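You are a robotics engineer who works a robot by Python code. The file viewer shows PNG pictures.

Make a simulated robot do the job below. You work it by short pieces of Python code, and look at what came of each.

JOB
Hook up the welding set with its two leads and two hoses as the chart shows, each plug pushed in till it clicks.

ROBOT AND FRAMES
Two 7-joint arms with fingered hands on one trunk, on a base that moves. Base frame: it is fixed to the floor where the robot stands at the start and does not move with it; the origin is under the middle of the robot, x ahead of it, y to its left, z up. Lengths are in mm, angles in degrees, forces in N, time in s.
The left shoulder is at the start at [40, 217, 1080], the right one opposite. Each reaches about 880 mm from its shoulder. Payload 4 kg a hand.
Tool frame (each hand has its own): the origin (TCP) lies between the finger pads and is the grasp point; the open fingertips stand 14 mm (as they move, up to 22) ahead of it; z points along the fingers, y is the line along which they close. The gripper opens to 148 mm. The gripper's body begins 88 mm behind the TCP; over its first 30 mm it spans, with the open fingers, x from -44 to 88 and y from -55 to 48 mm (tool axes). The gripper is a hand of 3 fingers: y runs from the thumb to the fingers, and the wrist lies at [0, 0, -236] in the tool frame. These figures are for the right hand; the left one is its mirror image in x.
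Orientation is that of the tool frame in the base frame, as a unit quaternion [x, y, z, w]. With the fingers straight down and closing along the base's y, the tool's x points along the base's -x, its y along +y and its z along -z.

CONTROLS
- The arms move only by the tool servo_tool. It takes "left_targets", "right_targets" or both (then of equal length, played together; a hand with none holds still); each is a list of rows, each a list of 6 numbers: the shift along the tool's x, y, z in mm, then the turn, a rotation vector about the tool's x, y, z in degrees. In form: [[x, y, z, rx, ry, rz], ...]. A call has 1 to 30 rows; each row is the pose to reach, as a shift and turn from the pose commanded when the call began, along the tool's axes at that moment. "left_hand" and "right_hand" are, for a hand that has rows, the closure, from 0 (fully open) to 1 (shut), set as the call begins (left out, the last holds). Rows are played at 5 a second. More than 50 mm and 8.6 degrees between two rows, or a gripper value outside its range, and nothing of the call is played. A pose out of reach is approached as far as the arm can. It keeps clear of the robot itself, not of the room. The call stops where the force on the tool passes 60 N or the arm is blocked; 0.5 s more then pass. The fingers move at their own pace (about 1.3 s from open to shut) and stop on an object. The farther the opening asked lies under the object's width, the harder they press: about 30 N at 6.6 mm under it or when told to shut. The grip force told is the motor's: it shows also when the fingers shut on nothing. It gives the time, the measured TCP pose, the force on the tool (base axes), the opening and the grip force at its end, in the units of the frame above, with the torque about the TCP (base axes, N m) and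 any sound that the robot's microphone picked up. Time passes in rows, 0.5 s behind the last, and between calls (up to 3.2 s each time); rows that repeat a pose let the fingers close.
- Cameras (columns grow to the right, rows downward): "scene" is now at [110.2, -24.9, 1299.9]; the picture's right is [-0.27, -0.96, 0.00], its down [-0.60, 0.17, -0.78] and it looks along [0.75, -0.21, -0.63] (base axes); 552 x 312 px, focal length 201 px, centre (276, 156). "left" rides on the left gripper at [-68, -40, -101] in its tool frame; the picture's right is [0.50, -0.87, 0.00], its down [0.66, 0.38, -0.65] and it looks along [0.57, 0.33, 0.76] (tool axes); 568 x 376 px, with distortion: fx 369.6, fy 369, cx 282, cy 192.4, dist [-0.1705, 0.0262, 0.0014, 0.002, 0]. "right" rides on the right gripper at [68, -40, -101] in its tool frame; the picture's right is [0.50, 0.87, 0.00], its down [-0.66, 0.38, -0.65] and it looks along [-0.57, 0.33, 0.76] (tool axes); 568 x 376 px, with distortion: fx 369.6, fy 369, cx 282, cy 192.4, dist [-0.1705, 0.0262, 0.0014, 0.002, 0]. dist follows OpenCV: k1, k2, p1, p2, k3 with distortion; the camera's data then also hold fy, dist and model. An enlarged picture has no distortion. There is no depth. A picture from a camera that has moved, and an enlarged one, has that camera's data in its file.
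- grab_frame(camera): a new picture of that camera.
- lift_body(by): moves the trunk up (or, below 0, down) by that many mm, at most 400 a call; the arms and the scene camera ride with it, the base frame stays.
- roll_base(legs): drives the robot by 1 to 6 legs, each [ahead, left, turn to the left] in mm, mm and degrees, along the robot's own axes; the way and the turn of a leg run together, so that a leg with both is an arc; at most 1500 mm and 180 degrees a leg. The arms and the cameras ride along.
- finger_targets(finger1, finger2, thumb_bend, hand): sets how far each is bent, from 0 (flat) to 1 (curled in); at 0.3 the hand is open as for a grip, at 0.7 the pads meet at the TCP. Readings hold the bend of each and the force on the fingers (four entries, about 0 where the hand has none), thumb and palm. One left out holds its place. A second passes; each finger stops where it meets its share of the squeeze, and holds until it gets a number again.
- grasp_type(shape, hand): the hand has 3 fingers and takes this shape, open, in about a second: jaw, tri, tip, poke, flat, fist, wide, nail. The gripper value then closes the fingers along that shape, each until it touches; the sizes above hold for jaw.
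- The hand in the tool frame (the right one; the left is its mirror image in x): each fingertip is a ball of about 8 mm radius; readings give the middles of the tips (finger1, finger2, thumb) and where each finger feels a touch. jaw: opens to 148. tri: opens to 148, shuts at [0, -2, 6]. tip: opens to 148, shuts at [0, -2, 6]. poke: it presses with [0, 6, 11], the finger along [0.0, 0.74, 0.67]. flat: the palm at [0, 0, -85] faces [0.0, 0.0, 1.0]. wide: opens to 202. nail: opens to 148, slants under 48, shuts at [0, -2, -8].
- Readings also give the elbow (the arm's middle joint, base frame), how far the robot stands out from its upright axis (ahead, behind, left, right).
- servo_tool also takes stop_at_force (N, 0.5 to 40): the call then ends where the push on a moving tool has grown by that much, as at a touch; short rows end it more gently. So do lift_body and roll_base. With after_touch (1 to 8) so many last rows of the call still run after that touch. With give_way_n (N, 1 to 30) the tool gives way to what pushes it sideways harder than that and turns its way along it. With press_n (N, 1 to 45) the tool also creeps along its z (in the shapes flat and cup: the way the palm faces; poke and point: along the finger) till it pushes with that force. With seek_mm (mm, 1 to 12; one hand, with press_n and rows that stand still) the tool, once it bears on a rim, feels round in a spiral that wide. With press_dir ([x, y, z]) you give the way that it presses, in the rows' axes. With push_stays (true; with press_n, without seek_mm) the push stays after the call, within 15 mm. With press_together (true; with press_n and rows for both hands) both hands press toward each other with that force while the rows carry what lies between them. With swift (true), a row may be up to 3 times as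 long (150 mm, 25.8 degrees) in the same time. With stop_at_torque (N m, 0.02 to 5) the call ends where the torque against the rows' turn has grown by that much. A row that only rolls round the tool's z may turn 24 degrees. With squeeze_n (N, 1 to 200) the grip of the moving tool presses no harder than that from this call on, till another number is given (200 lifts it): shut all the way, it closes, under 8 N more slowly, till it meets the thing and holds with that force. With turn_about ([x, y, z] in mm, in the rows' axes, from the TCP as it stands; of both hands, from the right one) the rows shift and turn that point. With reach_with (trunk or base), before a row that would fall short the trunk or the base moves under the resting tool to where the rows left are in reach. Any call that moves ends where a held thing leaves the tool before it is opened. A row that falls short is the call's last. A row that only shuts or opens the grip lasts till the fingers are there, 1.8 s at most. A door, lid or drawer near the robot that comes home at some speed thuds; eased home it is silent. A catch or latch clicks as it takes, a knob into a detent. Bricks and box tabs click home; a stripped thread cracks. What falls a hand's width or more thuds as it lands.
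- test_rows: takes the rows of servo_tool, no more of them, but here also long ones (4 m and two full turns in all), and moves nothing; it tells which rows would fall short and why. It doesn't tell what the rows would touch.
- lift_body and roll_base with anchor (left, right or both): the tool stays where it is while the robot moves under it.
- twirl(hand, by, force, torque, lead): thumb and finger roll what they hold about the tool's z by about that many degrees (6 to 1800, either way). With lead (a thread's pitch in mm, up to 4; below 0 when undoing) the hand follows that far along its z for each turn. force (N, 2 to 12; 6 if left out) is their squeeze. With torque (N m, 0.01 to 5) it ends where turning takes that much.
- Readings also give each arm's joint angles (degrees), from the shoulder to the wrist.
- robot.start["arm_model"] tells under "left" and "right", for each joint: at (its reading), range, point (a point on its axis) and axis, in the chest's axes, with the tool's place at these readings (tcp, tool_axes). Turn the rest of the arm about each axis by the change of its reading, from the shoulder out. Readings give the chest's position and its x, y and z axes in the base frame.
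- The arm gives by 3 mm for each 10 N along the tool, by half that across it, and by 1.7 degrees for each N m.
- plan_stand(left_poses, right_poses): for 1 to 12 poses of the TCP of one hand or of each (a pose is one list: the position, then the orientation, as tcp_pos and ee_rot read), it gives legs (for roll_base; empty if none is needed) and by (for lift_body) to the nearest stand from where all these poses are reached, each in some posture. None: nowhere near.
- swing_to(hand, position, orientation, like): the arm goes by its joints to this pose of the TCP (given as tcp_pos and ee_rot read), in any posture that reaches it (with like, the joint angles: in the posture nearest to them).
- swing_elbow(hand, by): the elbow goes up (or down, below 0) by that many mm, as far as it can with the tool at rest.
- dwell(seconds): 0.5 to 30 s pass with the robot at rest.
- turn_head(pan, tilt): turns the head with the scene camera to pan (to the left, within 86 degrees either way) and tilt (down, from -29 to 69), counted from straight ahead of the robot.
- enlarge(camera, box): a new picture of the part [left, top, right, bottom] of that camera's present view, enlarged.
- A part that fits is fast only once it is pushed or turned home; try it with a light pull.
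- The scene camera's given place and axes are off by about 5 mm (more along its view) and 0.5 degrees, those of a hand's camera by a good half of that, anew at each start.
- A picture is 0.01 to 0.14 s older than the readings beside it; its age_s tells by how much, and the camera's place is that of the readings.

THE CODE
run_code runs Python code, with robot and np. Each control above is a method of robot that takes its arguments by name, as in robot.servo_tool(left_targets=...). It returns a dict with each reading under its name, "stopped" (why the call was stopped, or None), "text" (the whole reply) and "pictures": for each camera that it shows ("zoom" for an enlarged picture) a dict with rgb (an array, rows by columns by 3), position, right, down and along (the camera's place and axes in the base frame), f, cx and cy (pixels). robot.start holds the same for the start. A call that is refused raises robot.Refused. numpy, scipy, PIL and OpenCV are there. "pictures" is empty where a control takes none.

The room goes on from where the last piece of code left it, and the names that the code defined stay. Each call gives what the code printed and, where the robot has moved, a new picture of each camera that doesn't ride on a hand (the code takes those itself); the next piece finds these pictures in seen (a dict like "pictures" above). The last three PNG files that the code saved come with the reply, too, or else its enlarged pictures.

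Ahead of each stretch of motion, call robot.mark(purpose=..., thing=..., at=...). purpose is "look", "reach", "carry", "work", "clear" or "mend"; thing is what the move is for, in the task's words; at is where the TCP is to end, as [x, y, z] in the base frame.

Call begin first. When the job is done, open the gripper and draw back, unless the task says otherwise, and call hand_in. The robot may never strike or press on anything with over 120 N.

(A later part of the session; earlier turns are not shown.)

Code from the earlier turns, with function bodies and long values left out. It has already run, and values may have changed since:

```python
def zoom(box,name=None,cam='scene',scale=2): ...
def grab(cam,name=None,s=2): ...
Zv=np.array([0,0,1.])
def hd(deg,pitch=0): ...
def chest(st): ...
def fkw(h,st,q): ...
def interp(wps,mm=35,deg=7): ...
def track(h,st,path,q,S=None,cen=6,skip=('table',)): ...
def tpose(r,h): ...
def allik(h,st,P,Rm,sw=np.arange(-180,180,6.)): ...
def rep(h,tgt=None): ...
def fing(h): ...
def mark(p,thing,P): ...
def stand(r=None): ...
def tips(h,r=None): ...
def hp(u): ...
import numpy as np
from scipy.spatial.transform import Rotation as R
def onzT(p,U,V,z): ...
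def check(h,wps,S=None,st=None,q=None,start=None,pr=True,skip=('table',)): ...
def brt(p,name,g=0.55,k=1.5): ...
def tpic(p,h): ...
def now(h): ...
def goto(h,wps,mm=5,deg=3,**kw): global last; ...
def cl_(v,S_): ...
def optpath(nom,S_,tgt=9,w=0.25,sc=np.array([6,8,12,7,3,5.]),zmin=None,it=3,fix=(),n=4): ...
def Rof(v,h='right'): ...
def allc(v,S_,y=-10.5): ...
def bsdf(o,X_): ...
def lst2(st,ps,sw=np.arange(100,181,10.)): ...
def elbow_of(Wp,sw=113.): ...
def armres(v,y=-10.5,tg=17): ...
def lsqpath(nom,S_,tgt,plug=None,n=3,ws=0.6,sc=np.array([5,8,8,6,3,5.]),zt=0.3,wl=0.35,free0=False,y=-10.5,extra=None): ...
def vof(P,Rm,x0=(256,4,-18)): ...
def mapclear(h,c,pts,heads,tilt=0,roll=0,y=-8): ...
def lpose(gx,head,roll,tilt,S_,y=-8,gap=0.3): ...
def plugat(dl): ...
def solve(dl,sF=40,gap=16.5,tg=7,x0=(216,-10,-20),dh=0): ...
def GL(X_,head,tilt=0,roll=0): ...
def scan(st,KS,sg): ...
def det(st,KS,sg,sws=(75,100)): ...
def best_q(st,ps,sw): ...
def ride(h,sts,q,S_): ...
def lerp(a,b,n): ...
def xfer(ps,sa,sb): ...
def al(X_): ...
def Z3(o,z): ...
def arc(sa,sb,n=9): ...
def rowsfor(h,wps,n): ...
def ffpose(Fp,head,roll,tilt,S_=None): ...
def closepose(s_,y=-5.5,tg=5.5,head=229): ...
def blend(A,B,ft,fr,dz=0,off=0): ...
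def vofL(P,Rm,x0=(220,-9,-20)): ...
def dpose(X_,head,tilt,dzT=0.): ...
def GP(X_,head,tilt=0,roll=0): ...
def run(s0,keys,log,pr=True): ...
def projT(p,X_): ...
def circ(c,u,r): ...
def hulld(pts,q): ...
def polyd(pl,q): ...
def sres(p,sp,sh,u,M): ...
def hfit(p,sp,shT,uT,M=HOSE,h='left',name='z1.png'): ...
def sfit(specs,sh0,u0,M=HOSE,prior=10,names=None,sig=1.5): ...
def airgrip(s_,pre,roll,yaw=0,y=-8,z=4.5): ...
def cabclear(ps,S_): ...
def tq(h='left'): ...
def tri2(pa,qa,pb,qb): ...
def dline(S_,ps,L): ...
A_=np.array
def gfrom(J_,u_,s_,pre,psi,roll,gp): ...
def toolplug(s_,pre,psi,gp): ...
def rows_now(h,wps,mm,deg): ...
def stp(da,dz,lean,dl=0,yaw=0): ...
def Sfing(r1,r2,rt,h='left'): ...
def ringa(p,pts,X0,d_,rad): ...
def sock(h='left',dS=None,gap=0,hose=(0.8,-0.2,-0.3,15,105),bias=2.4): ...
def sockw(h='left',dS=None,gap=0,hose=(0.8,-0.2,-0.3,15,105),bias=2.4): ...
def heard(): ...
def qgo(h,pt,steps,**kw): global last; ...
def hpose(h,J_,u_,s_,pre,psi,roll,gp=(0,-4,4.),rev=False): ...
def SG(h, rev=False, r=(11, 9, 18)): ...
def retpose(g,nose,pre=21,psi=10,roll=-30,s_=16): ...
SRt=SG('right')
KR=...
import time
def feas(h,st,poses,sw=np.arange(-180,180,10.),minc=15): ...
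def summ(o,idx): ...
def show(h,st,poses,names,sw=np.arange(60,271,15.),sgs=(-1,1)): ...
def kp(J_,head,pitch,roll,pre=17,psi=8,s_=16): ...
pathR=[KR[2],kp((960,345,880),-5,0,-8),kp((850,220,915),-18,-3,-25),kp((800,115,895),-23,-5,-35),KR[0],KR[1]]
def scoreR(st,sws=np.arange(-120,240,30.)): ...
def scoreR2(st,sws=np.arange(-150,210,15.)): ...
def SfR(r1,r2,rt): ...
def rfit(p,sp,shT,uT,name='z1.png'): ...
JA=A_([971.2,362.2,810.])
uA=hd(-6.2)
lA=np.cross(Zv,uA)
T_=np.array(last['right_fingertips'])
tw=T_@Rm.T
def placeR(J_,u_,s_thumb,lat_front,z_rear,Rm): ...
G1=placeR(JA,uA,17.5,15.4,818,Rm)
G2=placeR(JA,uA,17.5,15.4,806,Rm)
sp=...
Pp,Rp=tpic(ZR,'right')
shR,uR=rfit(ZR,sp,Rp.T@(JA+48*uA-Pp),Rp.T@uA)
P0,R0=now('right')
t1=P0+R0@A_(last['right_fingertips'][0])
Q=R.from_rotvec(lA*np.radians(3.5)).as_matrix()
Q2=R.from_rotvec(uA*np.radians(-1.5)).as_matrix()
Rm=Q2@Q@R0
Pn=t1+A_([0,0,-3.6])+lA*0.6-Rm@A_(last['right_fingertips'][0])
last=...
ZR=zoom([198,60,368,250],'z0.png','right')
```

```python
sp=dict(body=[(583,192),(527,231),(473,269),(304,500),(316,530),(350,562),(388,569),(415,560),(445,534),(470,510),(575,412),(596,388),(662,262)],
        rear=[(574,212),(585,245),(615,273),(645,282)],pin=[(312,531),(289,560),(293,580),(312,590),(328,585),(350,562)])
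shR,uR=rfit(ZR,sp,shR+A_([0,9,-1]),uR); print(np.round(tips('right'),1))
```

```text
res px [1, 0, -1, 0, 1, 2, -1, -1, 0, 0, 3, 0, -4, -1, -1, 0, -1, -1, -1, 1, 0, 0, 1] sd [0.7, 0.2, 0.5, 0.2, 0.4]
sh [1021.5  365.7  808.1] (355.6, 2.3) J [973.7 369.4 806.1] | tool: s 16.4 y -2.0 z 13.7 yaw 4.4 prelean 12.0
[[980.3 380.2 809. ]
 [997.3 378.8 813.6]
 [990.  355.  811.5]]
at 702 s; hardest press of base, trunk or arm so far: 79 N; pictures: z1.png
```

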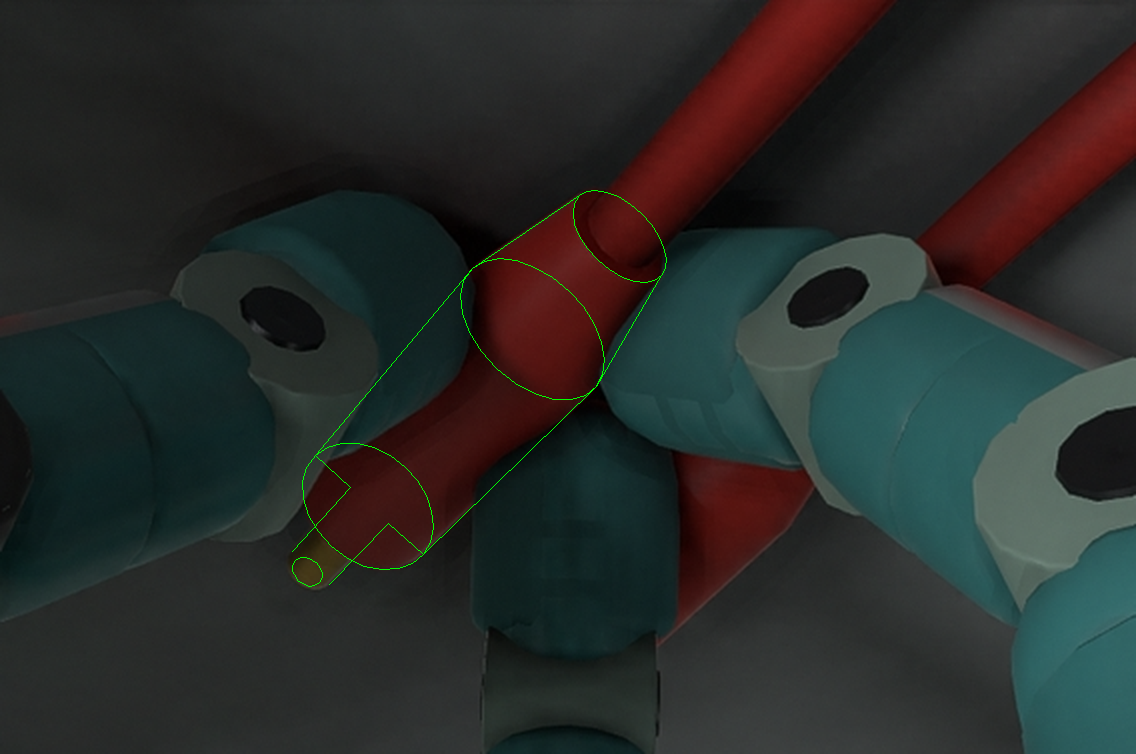

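```python
last=robot.finger_targets(thumb_bend=0.56,hand='right'); fing('right')
JA=A_([972.,366.5,809.]); uA=hd(-5); lA=np.cross(Zv,uA)
Rm=hpose('right',JA,uA,24,2,5,0)[1]
G1=placeR(JA,uA,23.5,16.2,812.5,Rm); G2=placeR(JA,uA,23.5,16.2,803,Rm); P0,R0=now('right')
mark('reach','red hose plug',G2[0])
goto('right',[(P0+A_([0.5,0.5,2.5]),R0),G1],mm=4,deg=3.2)
goto('right',[G2],mm=1.5,stop_at_force=9); print(np.round(tips('right'),1),last.get('right_touch'))
ZR=zoom([198,60,368,250],'z0.png','right'); brt(ZR,'z0.png')
```

```text
right tips [[9.3, 7.1, 5.7], [-7.0, 4.1, 6.5], [0.1, -35.8, 6.1]] bend [0.68, 0.7, 0.55] ff [7.9, 0.0, 0.1, 0.0, 0.0, 0.0] w 30.1 gf 4.0
right stop None t 705.5 P [995.7 378.1 816.9] F [-1.8  0.2  9.5] T [0.1 0.1 0. ] q [-30.  97. -56.  95. -71.   4.  80.] sw 176 elbow [ 982.  390. 1307.] 
  >> right_touch: [[9.5, 9.0, 15.3], -, -]
  >> right joints allow a turn about the tool's z of: [240.0, -280.0]
  >> hardest press of base, trunk or arm so far: 79 N
  >> stops so far: 2
right tips [[13.7, 5.1, 7.0], [-7.0, 4.1, 6.5], [0.1, -35.8, 6.1]] bend [0.66, 0.7, 0.55] ff [8.7, 0.0, 0.0, 0.0, 0.1, 0.0] w 28.8 gf 4.7
right stop stopped in row 4 (right hand): the force on the tool changed by as much as was asked; the commanded pose now lies on the row's line, as far along as the tool got t 706.9 P [989.9 373.9 815.4] F [-3.6  0.9  7.4] T [0.  0.1 0. ] q [-22.  97. -64.  94. -60.   6.  65.] sw 175 elbow [ 974.  389. 1308.] 
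  >> right_touch: [[13.4, 8.0, 16.2], [-3.9, 6.1, 16.0], -]
  >> right joints allow a turn about the tool's z of: [240.0, -280.0]
  >> hardest press of base, trunk or arm so far: 79 N
  >> stops so far: 2
  >> stopped in row 4 (right hand): the force on the tool changed by as much as was asked; the commanded pose now lies on the row's line, as far along as the tool got
right tips [[17.0, 5.1, 6.0], [-6.7, 2.4, 5.4], [0.1, -35.8, 6.1]] bend [0.65, 0.7, 0.55] ff [6.8, 0.6, 0.1, 0.1, 0.0, 0.1] w 29.4 gf 3.3
[[972.8 378.7 809.2]
 [996.6 376.2 810. ]
 [990.1 338.  810.1]] [[13.4, 8.0, 16.2], [-3.9, 6.1, 16.0], None]
at 707 s; hardest press of base, trunk or arm so far: 79 N; pictures: scene, z0.png
```

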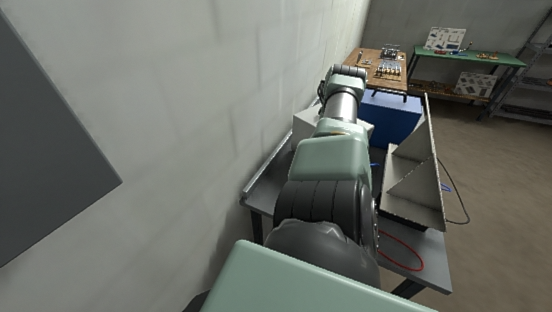

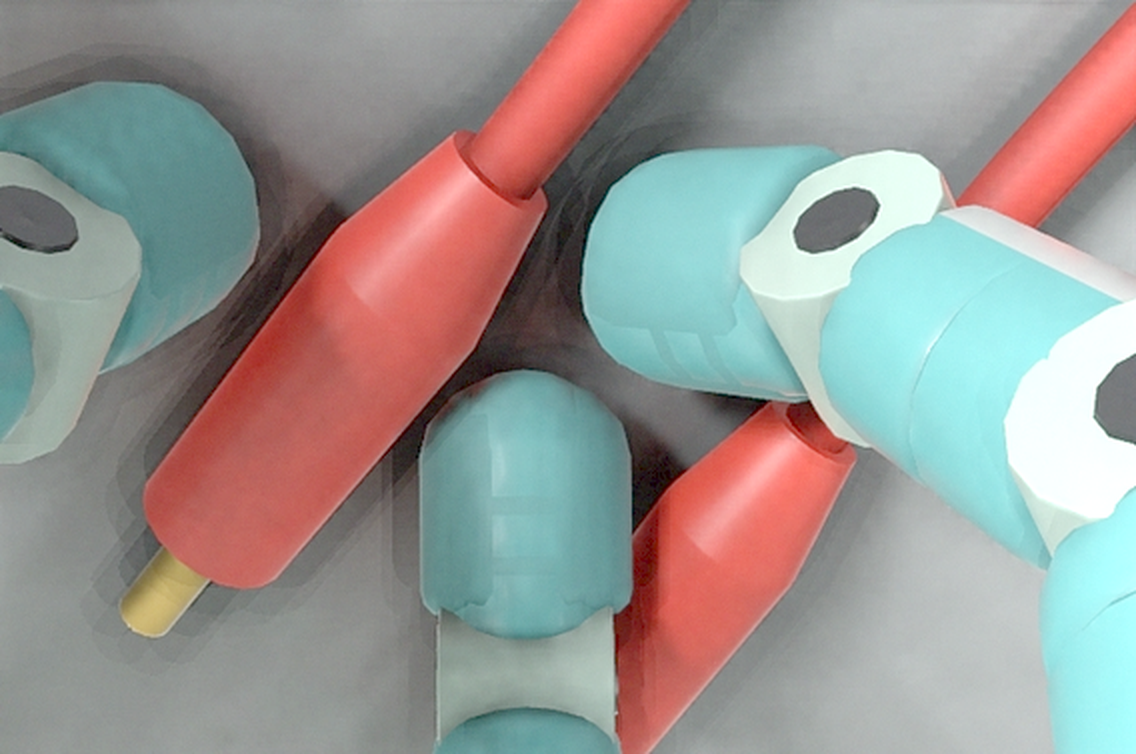

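```python
sp=dict(body=[(457,132),(398,180),(338,228),(245,358),(152,480),(144,508),(160,545),(205,577),(250,588),(275,578),(375,466),(475,347),(510,280),(547,207)],
        rear=[(455,143),(470,170),(503,197),(532,206)],pin=[(163,547),(121,602),(125,625),(143,636),(162,634),(210,581)])
Pp,Rp=tpic(ZR,'right'); print(Pp,hp(-Rp[:,0]),hp(Rp[:,1]))
shR,uR=rfit(ZR,sp,Rp.T@(JA+48*uA-Pp),Rp.T@uA)
print('Rb J',onzT(ZR,818,432,808).round(1)); print(last['text'][:900])
```

```text
[989.3 372.2 817.1] (0.5, 0.4) (90.5, -1.3)
res px [0, 0, 0, -4, -2, 1, 3, 0, 0, -2, 1, 0, 0, 0, 0, -1, 0, -1, -2, 1, 0, 1, 0, 6] sd [0.3, 0.1, 0.4, 0.2, 0.5]
sh [1021.3  352.7  809. ] (352.0, 3.9) J [973.8 359.3 805.7] | tool: s 15.9 y -14.9 z 10.6 yaw 8.6 prelean -3.3
Rb J [980.8 398.  808. ]
time_s: 706.9
left_tcp_pos: [1437.2, 1171.4, 934.7]
left_ee_rot: [0.985, -0.14, 0.093, 0.048]
left_contact_force: [-0.9, -0.2, 0.1]
left_torque: [0.01, 0.0, 0.0]
left_grip_width: 30.6
left_grip_force: 0.0
left_shape: fingers
left_bend: [0.68, 0.7, 0.54]
left_finger forces: [0.1, 0.1, 0.0, 0.0, 0.0, 0.0]
left_fingertips: [[-11.2, 5.7, 5.6], [6.8, 3.7, 5.9], [0.4, -38.3, 6.8]]
left_joint angles: [-7.5, 119.0, -63.9, 115.7, 139.4, -7.3, -126.6]
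left_elbow: [1312.9, 1152.3, 1444.0]
right_tcp_pos: [1057.6, 33.0, 815.4]
right_ee_rot: [0.16, 0.987, -0.012, 0.0]
right_contact_force: [-3.1, 2.0, 7.4]
right_torque: [0.06, 0.14, 0.02]
right_grip_width: 29.4
right_grip_force: 3.3
right_shape: fingers
right_bend: [0.65, 0.7, 0.55]
right_finger forces: [6.8, 0.6, 0.1, 0.1, 0.0, 0.1]
right_fingertips: [[17.0, 5.1, 6.0], [-6.7, 2.4, 5.4], [0.1, -35.8, 6.1]]
right_touch: [[13.4, 8.0, 16.2], [-3.9, 6.1, 1
at 707 s; hardest press of base, trunk or arm so far: 79 N; pictures: z1.png
```

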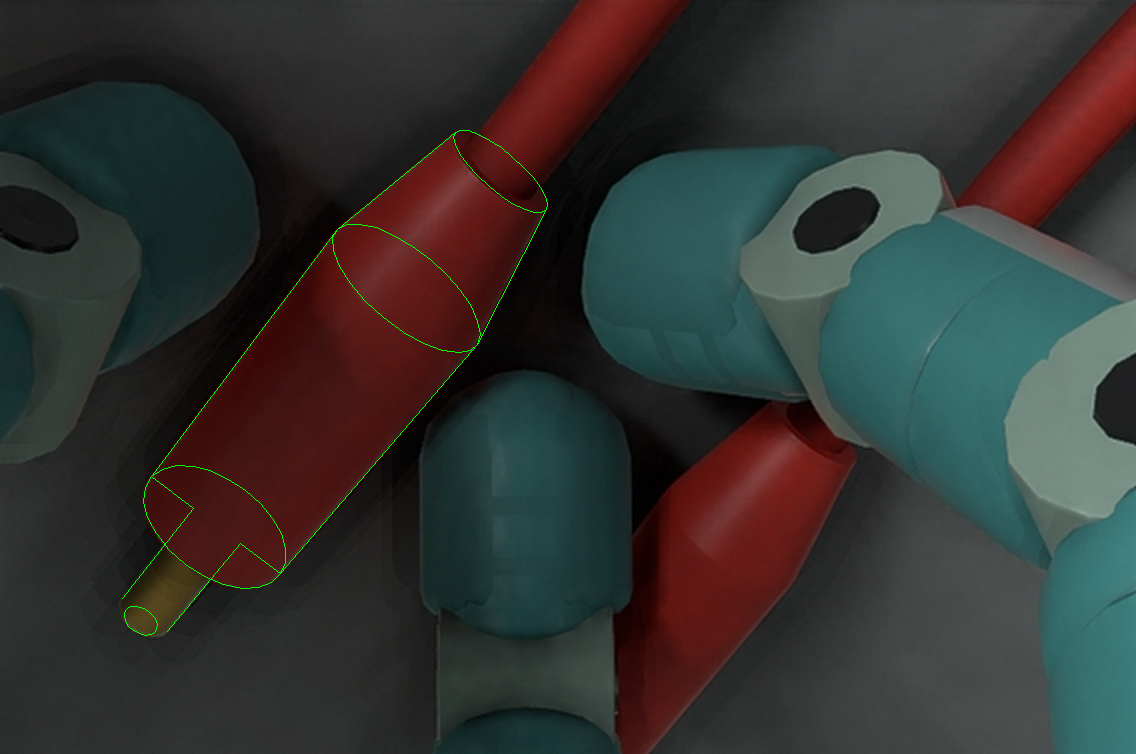

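```python
if 'chest0' not in globals(): chest0=chest
def chest(st):
    c,Rc=chest0(st); return c,TILT@Rc
def settilt():
    global TILT
    Rc=np.array([al(v) for v in last['chest axes']]).T; TILT=np.eye(3); TILT=Rc@chest0(stand())[1].T
settilt(); st=stand(); q=np.array(last['right_joint angles']); print(fkw('right',st,q)[0],tpose(last,'right')[0])
JA=A_([972.5,358.8,808.5]); uA=hd(-8); lA=np.cross(Zv,uA)
Gl=hpose('right',JA,uA,24,1,5,0,gp=(0,-12.5,8.5)); hov=(Gl[0]+A_([0,0,22.]),Gl[1])
Ge=hpose('right',A_([1020,528,815.]),hd(50),24,1,5,0); Ga=hpose('right',A_([1020,528,795.]),hd(45,-20),17,16,5,0)
for nm,ps in (('pick',hov),('edge',Ge),('air',Ga),('ret',KR[1])):
    print(nm,[(int(s),q_.round(0).astype(int).tolist()) for s,q_,m in allik('right',st,*ps,sw=np.array([150,180,195,210,225.])) if m>3 and q_[1]>40 and q_[2]<0 and q_[4]<20])
```

```text
[987.5 373.4 817. ] [989.9 373.9 815.4]
pick [(150, [66, 103, -131, 94, -91, 30, 75]), (180, [-34, 102, -55, 94, 4, 8, 8]), (195, [-62, 108, -40, 94, -108, -17, 140])]
edge [(150, [-32, 91, -37, 122, -152, 41, 90])]
air [(150, [52, 85, -122, 119, -153, 46, 95])]
ret [(180, [-56, 70, -33, 35, -112, -17, 122]), (195, [-47, 73, -56, 35, -92, -23, 119]), (210, [-34, 74, -83, 35, -76, -29, 120]), (225, [-19, 74, -111, 35, -63, -35, 124])]
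at 707 s; hardest press of base, trunk or arm so far: 79 N; pictures: none, as the robot has not moved
```

```python
def sim(q_,wps,st=None,lab=''):
    st=st or stand(); P_,R_=fkw('right',st,q_); out=[]
    for w in wps:
        o=track('right',st,interp([(P_,R_),w],12,4),q_,S=SRt,skip=('table',),cen=0); q_=o['q'][-1]; P_,R_=w
        out.append('%s m%d e%.0f c%d j6min%d'%(q_.round(0).astype(int).tolist(),o['marg'],o['err'],o['arm'][0],np.abs(np.array(o['q'])[:,5]).min()))
    print(lab); [print('   ',x) for x in out]; return q_
for hd_,Je in ((50,(1020,528)),(35,(1070,520))):
    Ge=hpose('right',A_([*Je,815.]),hd(hd_),24,1,5,0); Ga=hpose('right',A_([*Je,795.]),hd(hd_-5,-20),17,16,5,0)
    seq=[hov,Gl,(Gl[0]+A_([5,5,45.]),Gl[1]),Ge,Ga,(Ga[0]+A_([0,0,70.]),Ga[1]),pathR[1],pathR[2],KR[1]]
    sim(q,seq,lab='as is %s'%(Je,))
    q150=[q_ for s,q_,m in allik('right',st,*hov,sw=np.array([155.])) if m>3 and q_[1]>40 and q_[2]<0 and q_[4]<20][0]
    sim(q150,seq,lab='155')
```

```text
as is (1020, 528)
    [-8, 99, -75, 94, -48, 11, 54] m48 e0 c139 j6min7
    [-11, 96, -72, 91, -51, 10, 57] m49 e0 c133 j6min10
    [-9, 103, -74, 98, -49, 10, 56] m44 e0 c138 j6min10
    [-63, 95, -10, 122, 43, -37, -63] m3 e0 c161 j6min1
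    [-45, 77, -13, 119, 62, -61, -76] m9 e0 c126 j6min50
    [-48, 105, -27, 129, 44, -38, -50] m6 e0 c140 j6min38
    [47, 111, -125, 105, -23, -7, 16] m16 e0 c127 j6min7
    [48, 114, -135, 92, -19, -13, 20] m12 e0 c81 j6min7
    [-5, 71, -144, 36, -46, -42, 131] m3 e0 c65 j6min11
155
    [54, 101, -123, 94, -85, 25, 75] m24 e0 c139 j6min24
    [55, 97, -128, 91, -80, 20, 74] m19 e0 c134 j6min20
    [53, 105, -118, 98, -91, 30, 77] m22 e0 c137 j6min22
    [50, 91, -118, 122, -152, 42, 87] m12 e0 c161 j6min28
    [49, 85, -119, 119, -153, 46, 94] m11 e0 c180 j6min43
    [54, 96, -114, 129, -146, 56, 80] m12 e0 c179 j6min47
    [65, 117, -132, 105, -129, 12, 105] m15 e0 c90 j6min12
    [71, 125, -135, 92, -138, 20, 106] m12 e0 c46 j6min12
    [126, 128, -143, 36, -92, 24, 14] m3 e0 c-25 j6min14
as is (1070, 520)
    [-8, 99, -75, 94, -48, 11, 54] m48 e0 c139 j6min7
    [-11, 96, -72, 91, -51, 10, 57] m49 e0 c133 j6min10
    [-9, 103, -74, 98, -49, 10, 56] m44 e0 c138 j6min10
    [-44, 79, -5, 116, 73, -59, -75] m3 e3 c141 j6min0
    [-31, 72, -14, 111, 75, -71, -71] m27 e0 c130 j6min63
    [-45, 101, -17, 121, 71, -44, -59] m17 e0 c135 j6min43
    [50, 112, -127, 105, -9, -7, 1] m20 e0 c121 j6min6
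    [53, 115, -135, 92, -6, -12, 4] m12 e0 c77 j6min7
    [126, 128, -141, 36, 98, -25, -153] m3 e0 c-24 j6min9
155
    [54, 101, -123, 94, -85, 25, 75] m24 e0 c139 j6min24
    [55, 97, -128, 91, -80, 20, 74] m19 e0 c134 j6min20
    [53, 105, -118, 98, -91, 30, 77] m22 e0 c137 j6min22
    [52, 88, -112, 116, -137, 44, 90] m27 e0 c162 j6min29
    [51, 83, -113, 111, -137, 47, 94] m26 e0 c164 j6min45
    [57, 92, -109, 121, -133, 59, 84] m23 e0 c164 j6min49
    [65, 117, -132, 105, -131, 12, 107] m15 e0 c91 j6min11
    [70, 124, -135, 92, -139, 19, 107] m12 e0 c48 j6min12
    [126, 128, -142, 36, -92, 24, 14] m3 e0 c-25 j6min13
at 707 s; hardest press of base, trunk or arm so far: 79 N; pictures: none, as the robot has not moved
```

```python
TILT=np.eye(3)
def seqfor(Je,hd_):
    Ge=hpose('right',A_([*Je,815.]),hd(hd_),24,1,5,0); Ga=hpose('right',A_([*Je,795.]),hd(hd_-5,-20),17,16,5,0)
    return [hov,Gl,(Gl[0]+A_([5,5,45.]),Gl[1]),Ge,Ga,(Ga[0]+A_([0,0,70.]),Ga[1]),pathR[1],pathR[2],pathR[3],KR[0],KR[1]]
t0=time.time(); RS4=[]
for Je,hd_ in (((1020,528),50),):
  seq=seqfor(Je,hd_); dn=interp(seq,40,10)
  for st in [(a_,l_,h_,z_) for a_,l_ in ((856,959),(780,959),(856,1010),(780,1010)) for h_ in (6,-10,-25) for z_ in (1298,1240)]:
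    for s,q_,m in allik('right',st,*seq[0],sw=np.arange(-135,61,15.)):
        if m<10: continue
        o=track('right',st,dn,q_,S=SRt,skip=('table',),cen=0); Q=np.array(o['q'])
        if o['err']<1.5: RS4.append((round(min(o['marg'],m,o['arm'][0]/1.5,np.abs(Q[:,5]).min())),st,int(s),q_.round(0).astype(int).tolist(),Q[-1].round(0).astype(int).tolist(),round(o['arm'][0]),o['arm'][1]))
RS4.sort(key=lambda x:-x[0])
for r_ in RS4[:8]: print(r_)
print([r for r in RS4 if r[1][:3]==(856,959,6)][:3]); print(time.time()-t0)
```

```text
(18, (856, 1010, -10, 1298), 60, [-19, 48, 30, 91, 89, -115, -77], [-13, 53, 57, 38, 54, -48, -154], 29, 'ribL')
(17, (780, 1010, 6, 1298), 60, [-31, 43, 48, 88, 89, -114, -78], [-29, 51, 77, 32, 54, -45, -155], 30, 'ribL')
(15, (856, 1010, -25, 1298), 45, [12, 42, 6, 84, 85, -125, -76], [18, 52, 26, 35, 45, -49, -150], 23, 'ribL')
(14, (856, 1010, -10, 1298), 45, [-12, 40, 37, 91, 87, -128, -78], [-8, 51, 65, 38, 47, -52, -158], 34, 'ribL')
(14, (856, 1010, -25, 1298), 30, [14, 34, 17, 84, 80, -136, -79], [18, 51, 27, 35, 45, -49, -150], 24, 'ribL')
(14, (780, 1010, 6, 1240), -45, [39, 27, 95, 94, 80, 143, -71], [12, 58, 133, 47, 142, 67, -45], 62, 'ribL')
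(13, (856, 1010, -10, 1240), -105, [83, 23, 117, 98, 78, 80, -64], [61, 61, 134, 51, 117, 54, -69], 30, 'wall')
(13, (856, 1010, -10, 1240), -90, [73, 19, 109, 98, 80, 95, -67], [51, 56, 125, 51, 126, 62, -62], 32, 'wall')
[(7, (856, 959, 6, 1298), 60, [-40, 31, 56, 104, 90, -119, -75], [-33, 35, 91, 55, 54, -58, -154], 31, 'ribL'), (5, (856, 959, 6, 1298), -45, [33, 20, 108, 104, 89, 137, -78], [3, 49, 142, 55, 153, 72, -57], 64, 'cooler'), (4, (856, 959, 6, 1298), -60, [43, 24, 115, 104, 90, 122, -78], [4, 49, 143, 55, 152, 72, -57], 46, 'wall')]
120.38168239593506
at 707 s; hardest press of base, trunk or arm so far: 79 N; pictures: none, as the robot has not moved
```

```python
settilt()
P0,R0=now('right'); Rm=R.from_rotvec(-lA*np.radians(1.0)).as_matrix()@R.from_rotvec(Zv*np.radians(-3)).as_matrix()@R0
goto('right',[(P0+A_([0,0,6.]),R0),(P0+A_([5.,-2.,7.5]),Rm)],mm=3,deg=2,hold=3)
P1,R1=now('right'); print(P1,hp(-R1[:,0]),hp(R1[:,1]),np.round(tips('right'),1))
ZR=zoom([198,60,368,250],'z0.png','right'); brt(ZR,'z0.png')
```

```text
right stop stopped in row 2 (right hand): the held thing left the tool; the commanded pose is now the measured one t 707.6 P [994.5 374.2 816.9] F [ 0.1 -0.8  3.6] T [-0.   0.1 -0. ] q [-26.  97. -60.  94. -58.   6.  65.] sw 175 elbow [ 977.  386. 1306.] 
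  >> right_touch: [[18.2, 6.7, 16.0], -, -]
  >> right joints allow a turn about the tool's z of: [240.0, -280.0]
  >> hardest press of base, trunk or arm so far: 79 N
  >> stops so far: 2
  >> stopped in row 2 (right hand): the held thing left the tool; the commanded pose is now the measured one
right tips [[21.2, 4.1, 7.0], [-7.5, 4.0, 6.0], [0.1, -35.8, 6.1]] bend [0.63, 0.7, 0.55] ff [3.7, 0.0, 0.1, 0.1, 0.0, 0.0] w 30.4 gf 1.9
[993.4 373.4 817.4] (0.4, 0.7) (90.4, -1.3) [[ 973.3  378.   809.7]
 [1002.   378.1  810.9]
 [ 994.7  338.3  811.6]]
at 708 s; hardest press of base, trunk or arm so far: 79 N; pictures: scene, z0.png
```

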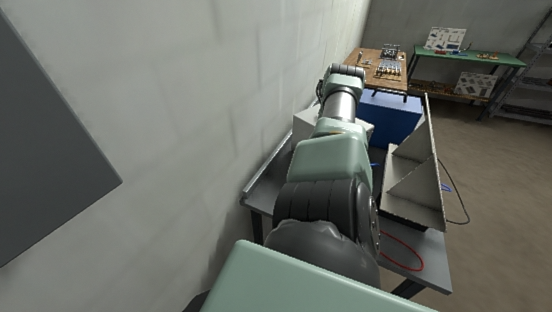

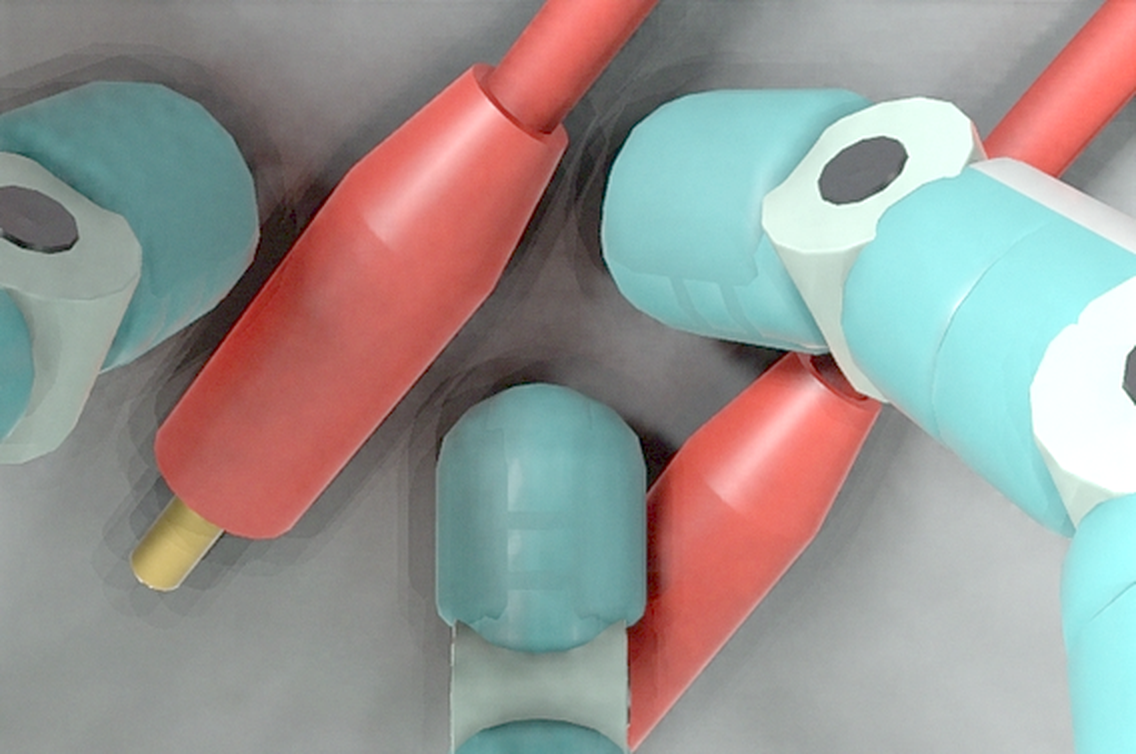

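```python
P0,R0=now('right'); Rm=R.from_rotvec(-lA*np.radians(1.0)).as_matrix()@R.from_rotvec(Zv*np.radians(-3)).as_matrix()@R0
goto('right',[(P0+A_([0,0,5.]),R0),(P0+A_([1.5,-3.5,6]),Rm)],mm=3,deg=2,hold=3)
P1,R1=now('right'); print(P1,hp(-R1[:,0]),hp(R1[:,1]),np.round(tips('right'),1))
ZR=zoom([198,60,368,250],'z0.png','right'); brt(ZR,'z0.png')
```

```text
right stop None t 709.4 P [994.  372.7 821. ] F [ 0.1 -0.5  1.1] T [ 0. -0.  0.] q [-16.  98. -69.  95. -59.   6.  67.] sw 174 elbow [ 974.  385. 1310.] 
  >> left_mean force: [0.07, -0.17, -0.03]
  >> right_mean force: [0.06, 0.17, 0.14]
  >> right joints allow a turn about the tool's z of: [240.0, -280.0]
  >> hardest press of base, trunk or arm so far: 79 N
  >> stops so far: 2
right tips [[26.8, 3.3, 7.2], [-7.5, 4.0, 6.0], [0.3, -33.8, 5.7]] bend [0.6, 0.7, 0.56] ff [0.0, 0.1, 0.0, 0.0, 0.0, 0.0] w 32.0 gf 0.1
[994.3 371.4 822.3] (357.7, 1.3) (87.7, -1.0) [[ 967.5  376.9  813.2]
 [1001.7  376.2  815.1]
 [ 992.4  338.8  816. ]]
at 709 s; hardest press of base, trunk or arm so far: 79 N; pictures: scene, z0.png
```

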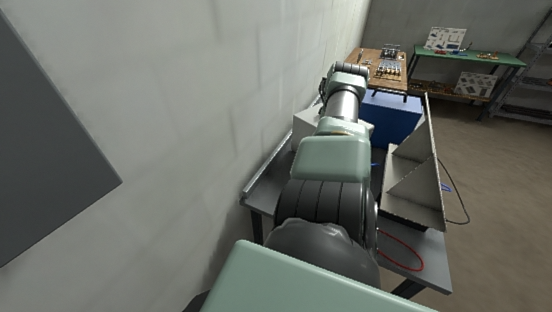

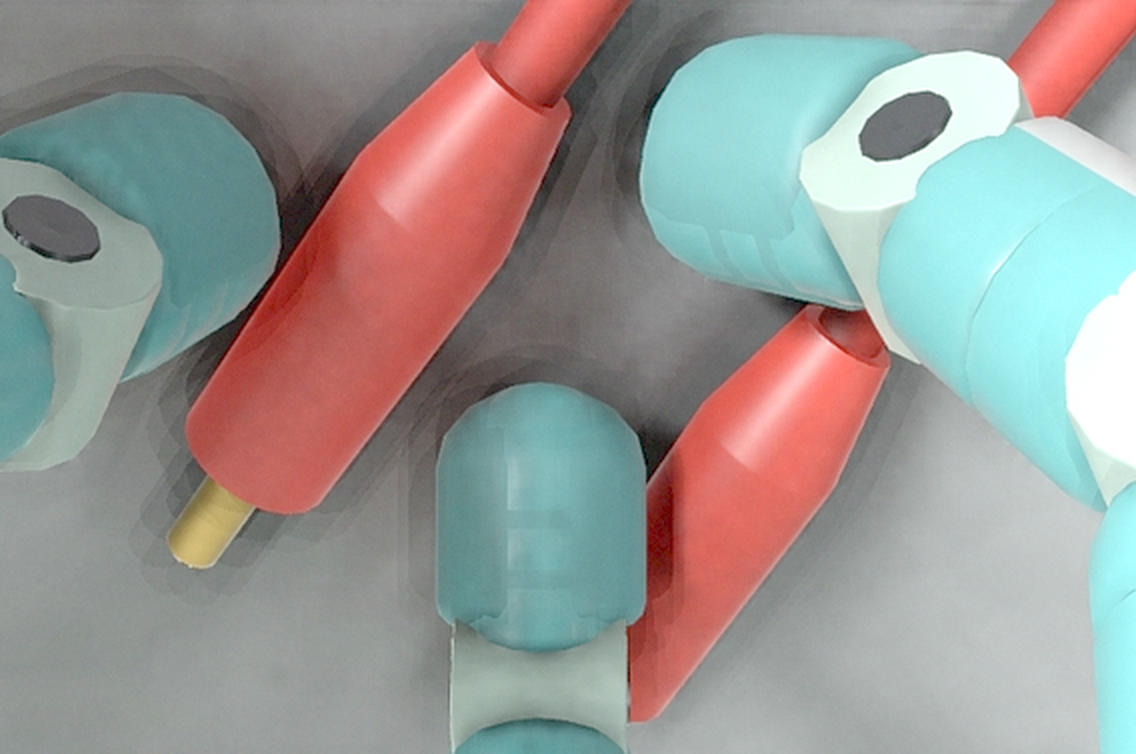

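```python
last=robot.finger_targets(finger1=0.66,finger2=0.675,thumb_bend=0.565,hand='right'); fing('right')
P0,R0=now('right'); T_=np.array(last['right_fingertips'])
if abs(T_[0][1]-T_[0][0]*0.577)<3:
    Rm=R.from_rotvec(lA*np.radians(1.8)).as_matrix()@R.from_rotvec(Zv*np.radians(-2)).as_matrix()@R.from_rotvec(uA*np.radians(0.8)).as_matrix()@R0
    G1=placeR(A_([973.2,359.0,808.5]),uA,25,17.5,814.5,Rm); print(G1[0]-P0)
    goto('right',[G1],mm=3,deg=2,hold=2)
    P1,R1=now('right'); print(P1-G1[0],hp(-R1[:,0]),hp(R1[:,1]),np.round(tips('right'),1))
ZR=zoom([198,60,368,250],'z0.png','right'); brt(ZR,'z0.png')
```

```text
right tips [[13.3, 7.2, 6.2], [-11.9, 6.5, 6.4], [0.3, -33.8, 5.7]] bend [0.66, 0.67, 0.56] ff [0.1, 0.1, 0.0, 0.0, 0.0, 0.0] w 29.0 gf 0.1
[ 4.6 -5.7 -1.6]
right stop None t 712.2 P [996.3 364.5 820.4] F [-0.3  0.3 -0.1] T [ 0. -0. -0.] q [-10.  97. -72.  91. -56.  13.  62.] sw 171 elbow [ 967.  384. 1304.] 
  >> left_mean force: [-0.09, -0.04, 0.17]
  >> right_mean force: [0.04, 0.08, 0.32]
  >> right joints allow a turn about the tool's z of: [240.0, -260.0]
  >> hardest press of base, trunk or arm so far: 79 N
  >> stops so far: 2
right tips [[13.3, 7.2, 6.2], [-11.9, 6.5, 6.4], [0.3, -33.8, 5.7]] bend [0.66, 0.67, 0.56] ff [0.0, 0.1, 0.1, 0.0, 0.0, 0.0] w 29.0 gf 0.0
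[-2.1 -1.9  0.3] (355.5, -0.4) (85.5, -0.3) [[ 983.6  372.7  814.3]
 [1008.7  370.   813.9]
 [ 993.3  330.8  814.8]]
at 712 s; hardest press of base, trunk or arm so far: 79 N; pictures: scene, z0.png
```

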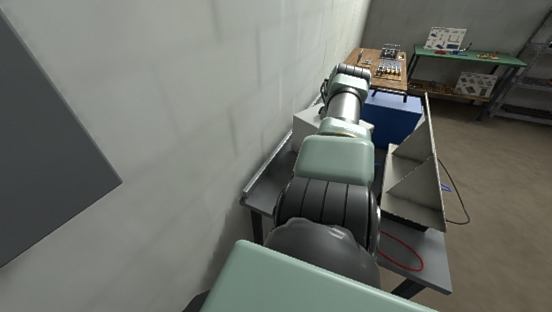

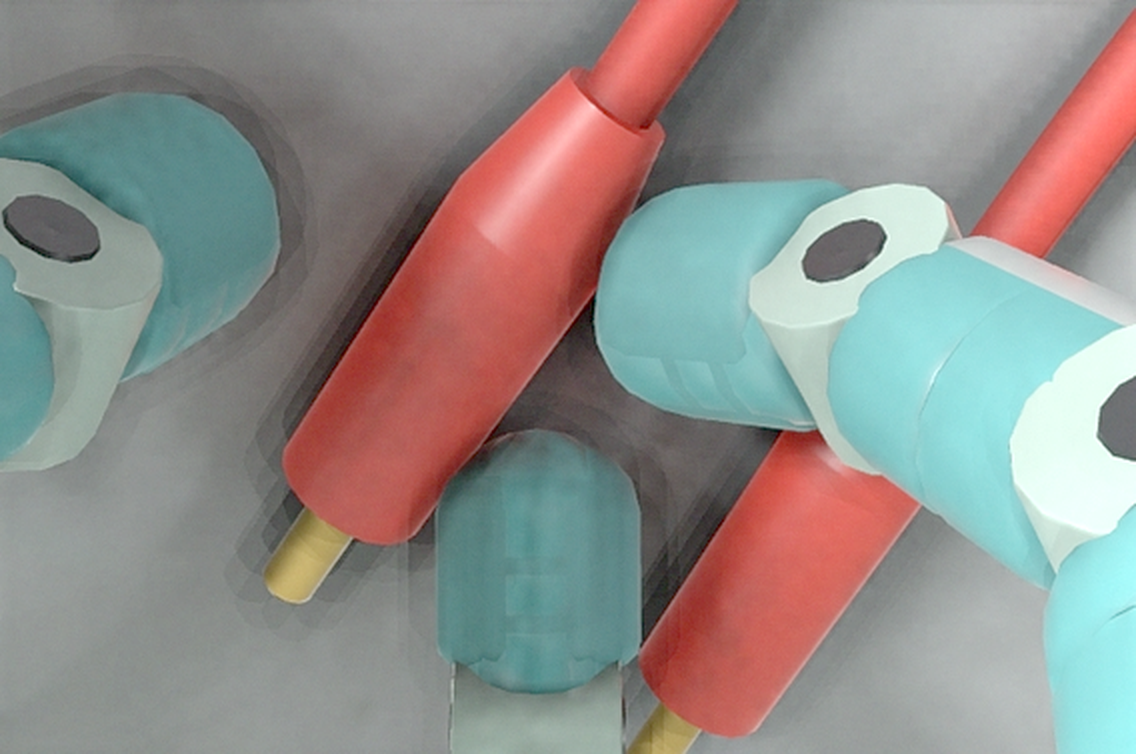

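```python
import inspect
pr_=grab('right','r.png',2); ps_=grab('scene','s.png',2); pl_=grab('left','l.png',2)
print(last['text'][:2500])
print(now('right')); print(tips('right')); print(JA,uA,lA); print(stand())
```

```text
time_s: 712.2
left_tcp_pos: [1438.7, 1171.7, 935.6]
left_ee_rot: [0.985, -0.141, 0.093, 0.048]
left_contact_force: [0.1, -0.2, -0.4]
left_mean force: [-0.09, -0.04, 0.17]
left_torque: [-0.02, 0.04, 0.02]
left_grip_width: 30.6
left_grip_force: 0.1
left_shape: fingers
left_bend: [0.68, 0.7, 0.54]
left_finger forces: [0.0, 0.1, 0.1, 0.0, 0.1, 0.0]
left_fingertips: [[-11.2, 5.7, 5.6], [6.8, 3.7, 5.9], [0.4, -38.3, 6.8]]
left_joint angles: [-7.9, 118.9, -63.4, 115.4, 139.4, -7.7, -126.2]
left_elbow: [1315.7, 1147.2, 1442.5]
right_tcp_pos: [1060.7, 22.0, 820.4]
right_ee_rot: [0.203, 0.979, -0.001, -0.004]
right_contact_force: [-0.2, 0.4, -0.1]
right_mean force: [0.04, 0.08, 0.32]
right_torque: [0.01, -0.02, -0.01]
right_grip_width: 29.0
right_grip_force: 0.0
right_shape: fingers
right_bend: [0.66, 0.67, 0.56]
right_finger forces: [0.0, 0.1, 0.1, 0.0, 0.0, 0.0]
right_fingertips: [[13.3, 7.2, 6.2], [-11.9, 6.5, 6.4], [0.3, -33.8, 5.7]]
right_joint angles: [-9.6, 96.6, -72.5, 91.2, -55.7, 12.8, 61.5]
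right_elbow: [1039.7, 49.9, 1303.8]
right joints allow a turn about the tool's z of: [240.0, -260.0]
trunk travel left (down, up): [-463.0, 43.0]
robot x, y, heading: [1120.9, 630.4, -12.7]
stands out: [276.0, 278.0, 679.0, 680.0]
chest position: [1117.2, 670.0, 1296.3]
chest axes: [[0.9752, -0.2213, 0.0081], [0.2215, 0.9747, -0.0295], [-0.0014, 0.0306, 0.9995]]
head pan, tilt: [-69.9, 42.0]
hardest press of base, trunk or arm so far: 79 N
stops so far: 2
(array([996.6, 363.9, 820.9]), array([[-1. ,  0.1, -0. ],
       [ 0.1,  1. , -0. ],
       [ 0. , -0. , -1. ]]))
[array([983.6, 372.7, 814.3]), array([1008.7,  370. ,  813.9]), array([993.3, 330.8, 814.8])]
[972.5 358.8 808.5] [ 1.  -0.1  0. ] [ 0.1  1.  -0. ]
(np.float64(835.8599942633075), np.float64(995.4141590843001), np.float64(6.206060997216504), np.float64(1296.3))
at 712 s; hardest press of base, trunk or arm so far: 79 N; pictures: r.png, s.png, l.png
```

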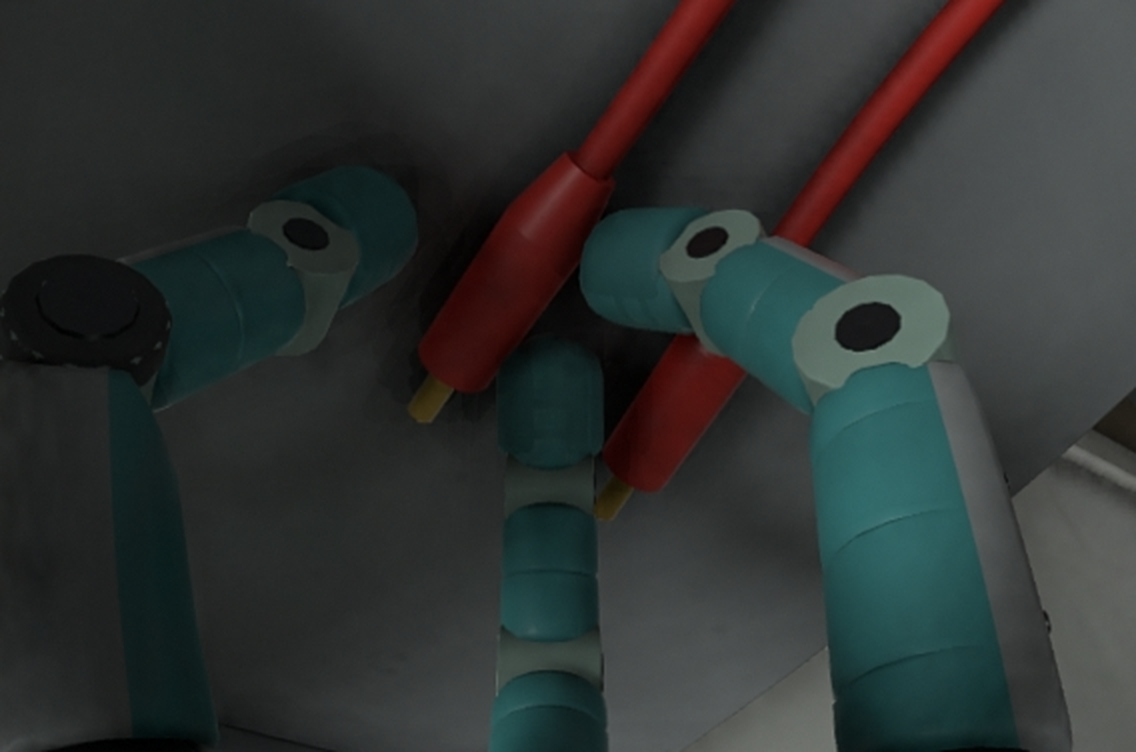

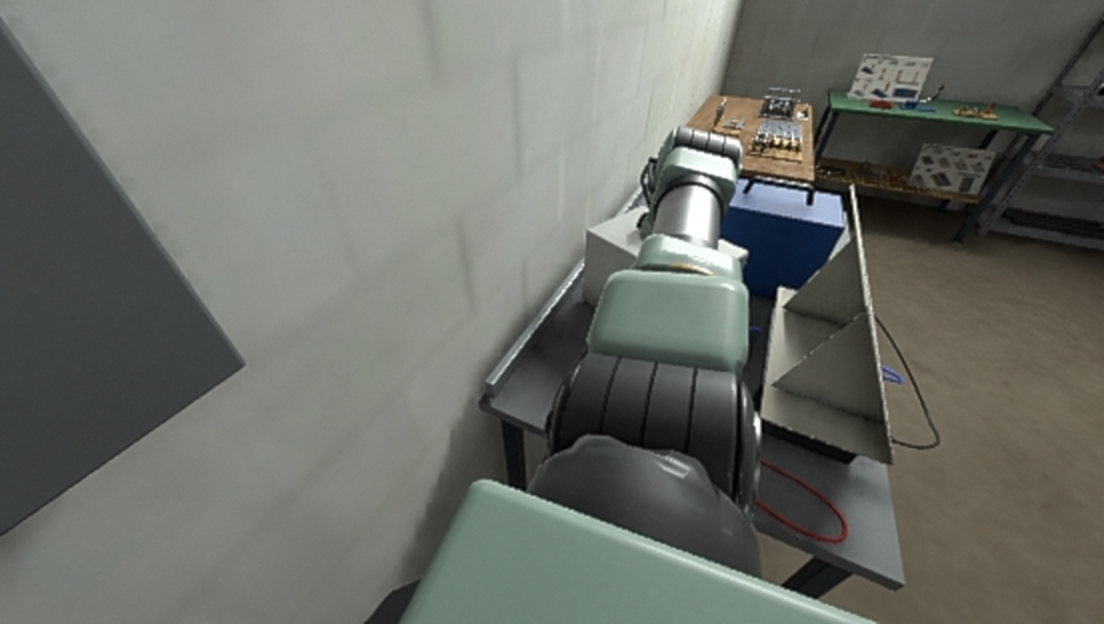

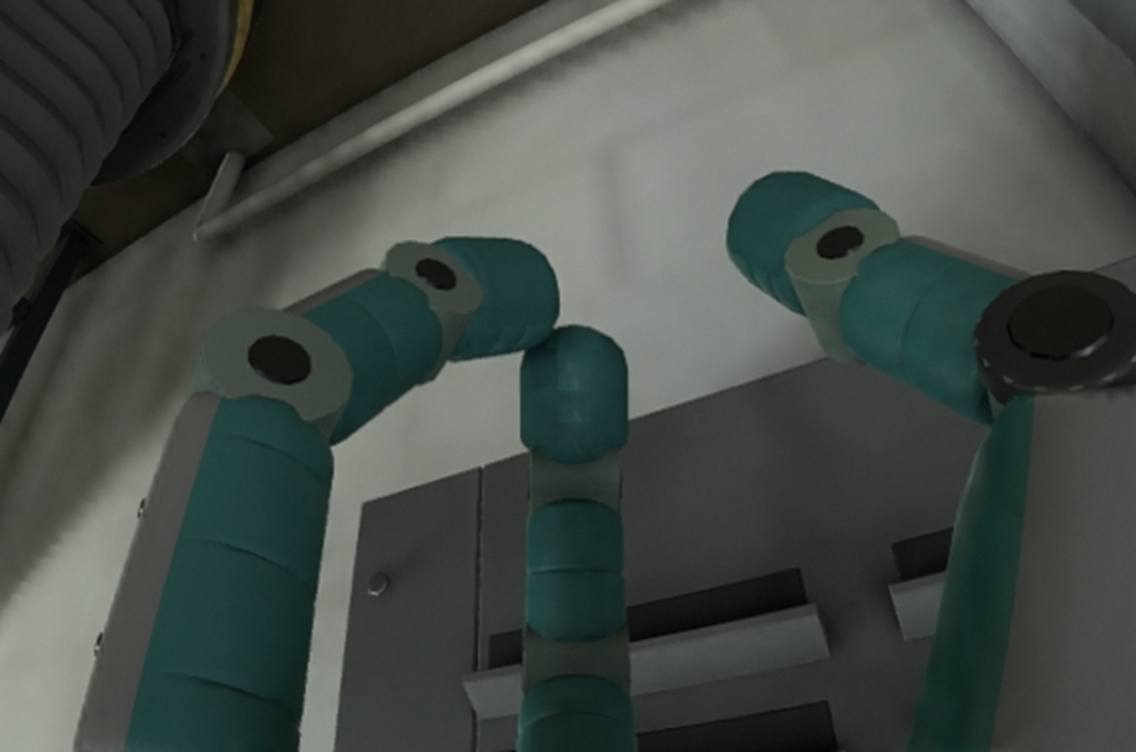

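```python
P0,R0=now('right'); tgt=(P0+1.5*lA-5.5*Zv,R0)
settilt(); o=check('right',[tgt],S=SRt)
mark('reach','red hose plug',tgt[0])
goto('right',[(P0+1.5*lA-2.5*Zv,R0),tgt],mm=1.6,stop_at_force=2.5)
print(last['stopped']); print(tips('right'))
pr_=zoom([198,60,368,250],'z.png','right',2)
```

```text
check {'err': 0.3, 'arm': (133.7, 'cooler', 12, 0), 'hand': (107.1, 'cooler', 32, 0), 'marg': 51} [-11.  96. -71.  90. -58.  13.  63.] sw 170
right stop None t 713.6 P [998.6 365.1 814.8] F [-0.   0.4  0.4] T [-0.  0. -0.] q [-13.  96. -69.  91. -57.  12.  63.] sw 171 elbow [ 966.  386. 1299.] 
  >> right_touch: [[10.0, 10.3, 15.4], -, -]
  >> right joints allow a turn about the tool's z of: [240.0, -260.0]
  >> hardest press of base, trunk or arm so far: 79 N
  >> stops so far: 2
right tips [[13.3, 7.2, 6.2], [-11.9, 6.5, 6.4], [0.3, -33.8, 5.7]] bend [0.66, 0.67, 0.56] ff [0.3, 0.2, 0.0, 0.0, 0.1, 0.0] w 29.0 gf 0.5
None
[array([985.8, 373.2, 808.6]), array([1010.9,  370.6,  808.2]), array([995.6, 331.3, 809.4])]
at 714 s; hardest press of base, trunk or arm so far: 79 N; pictures: scene, z.png
```

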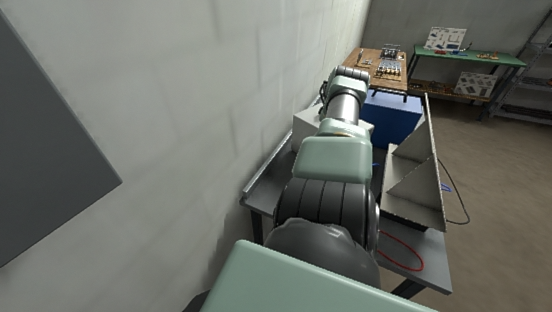

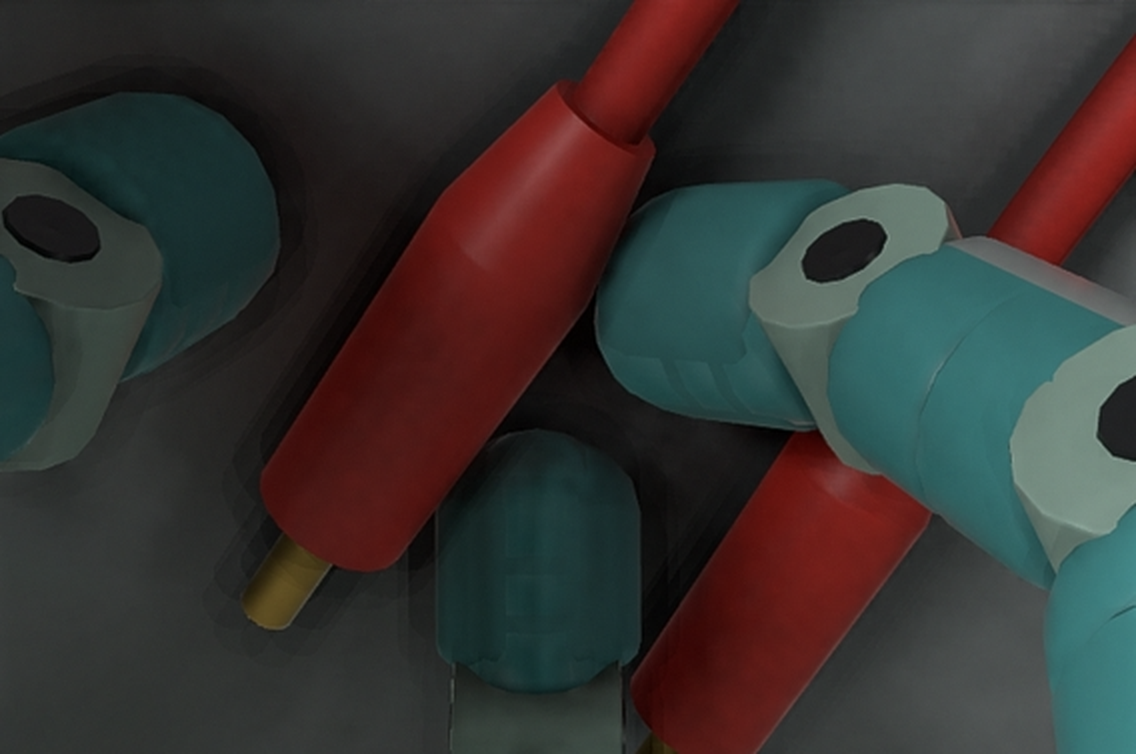

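```python
last=robot.finger_targets(hand='right',thumb_bend=0.8); rep('right'); fing('right')
pr_=zoom([198,60,368,250],'z.png','right',2)
```

```text
right stop None t 714.9 P [998.3 364.9 817.3] F [-0.1  0.2  2.6] T [ 0.  -0.1  0. ] q [-13.  96. -70.  91. -57.  12.  63.] sw 171 elbow [ 966.  384. 1304.] 
  >> left_mean force: [-0.1, -0.09, -0.04]
  >> right_mean force: [-0.49, -0.19, 1.88]
  >> right_touch: [[13.0, 6.3, 6.3], [-12.4, 6.8, 8.6], [-0.9, -8.8, 6.4]]
  >> hardest press of base, trunk or arm so far: 79 N
  >> stops so far: 2
right tips [[13.2, 11.7, 6.4], [-12.3, 11.9, 6.2], [0.4, -13.0, 6.0]] bend [0.64, 0.65, 0.67] ff [10.6, 14.5, 0.0, 0.1, 22.2, 0.0] w 14.3 gf 24.0
at 715 s; hardest press of base, trunk or arm so far: 79 N; pictures: scene, z.png
```

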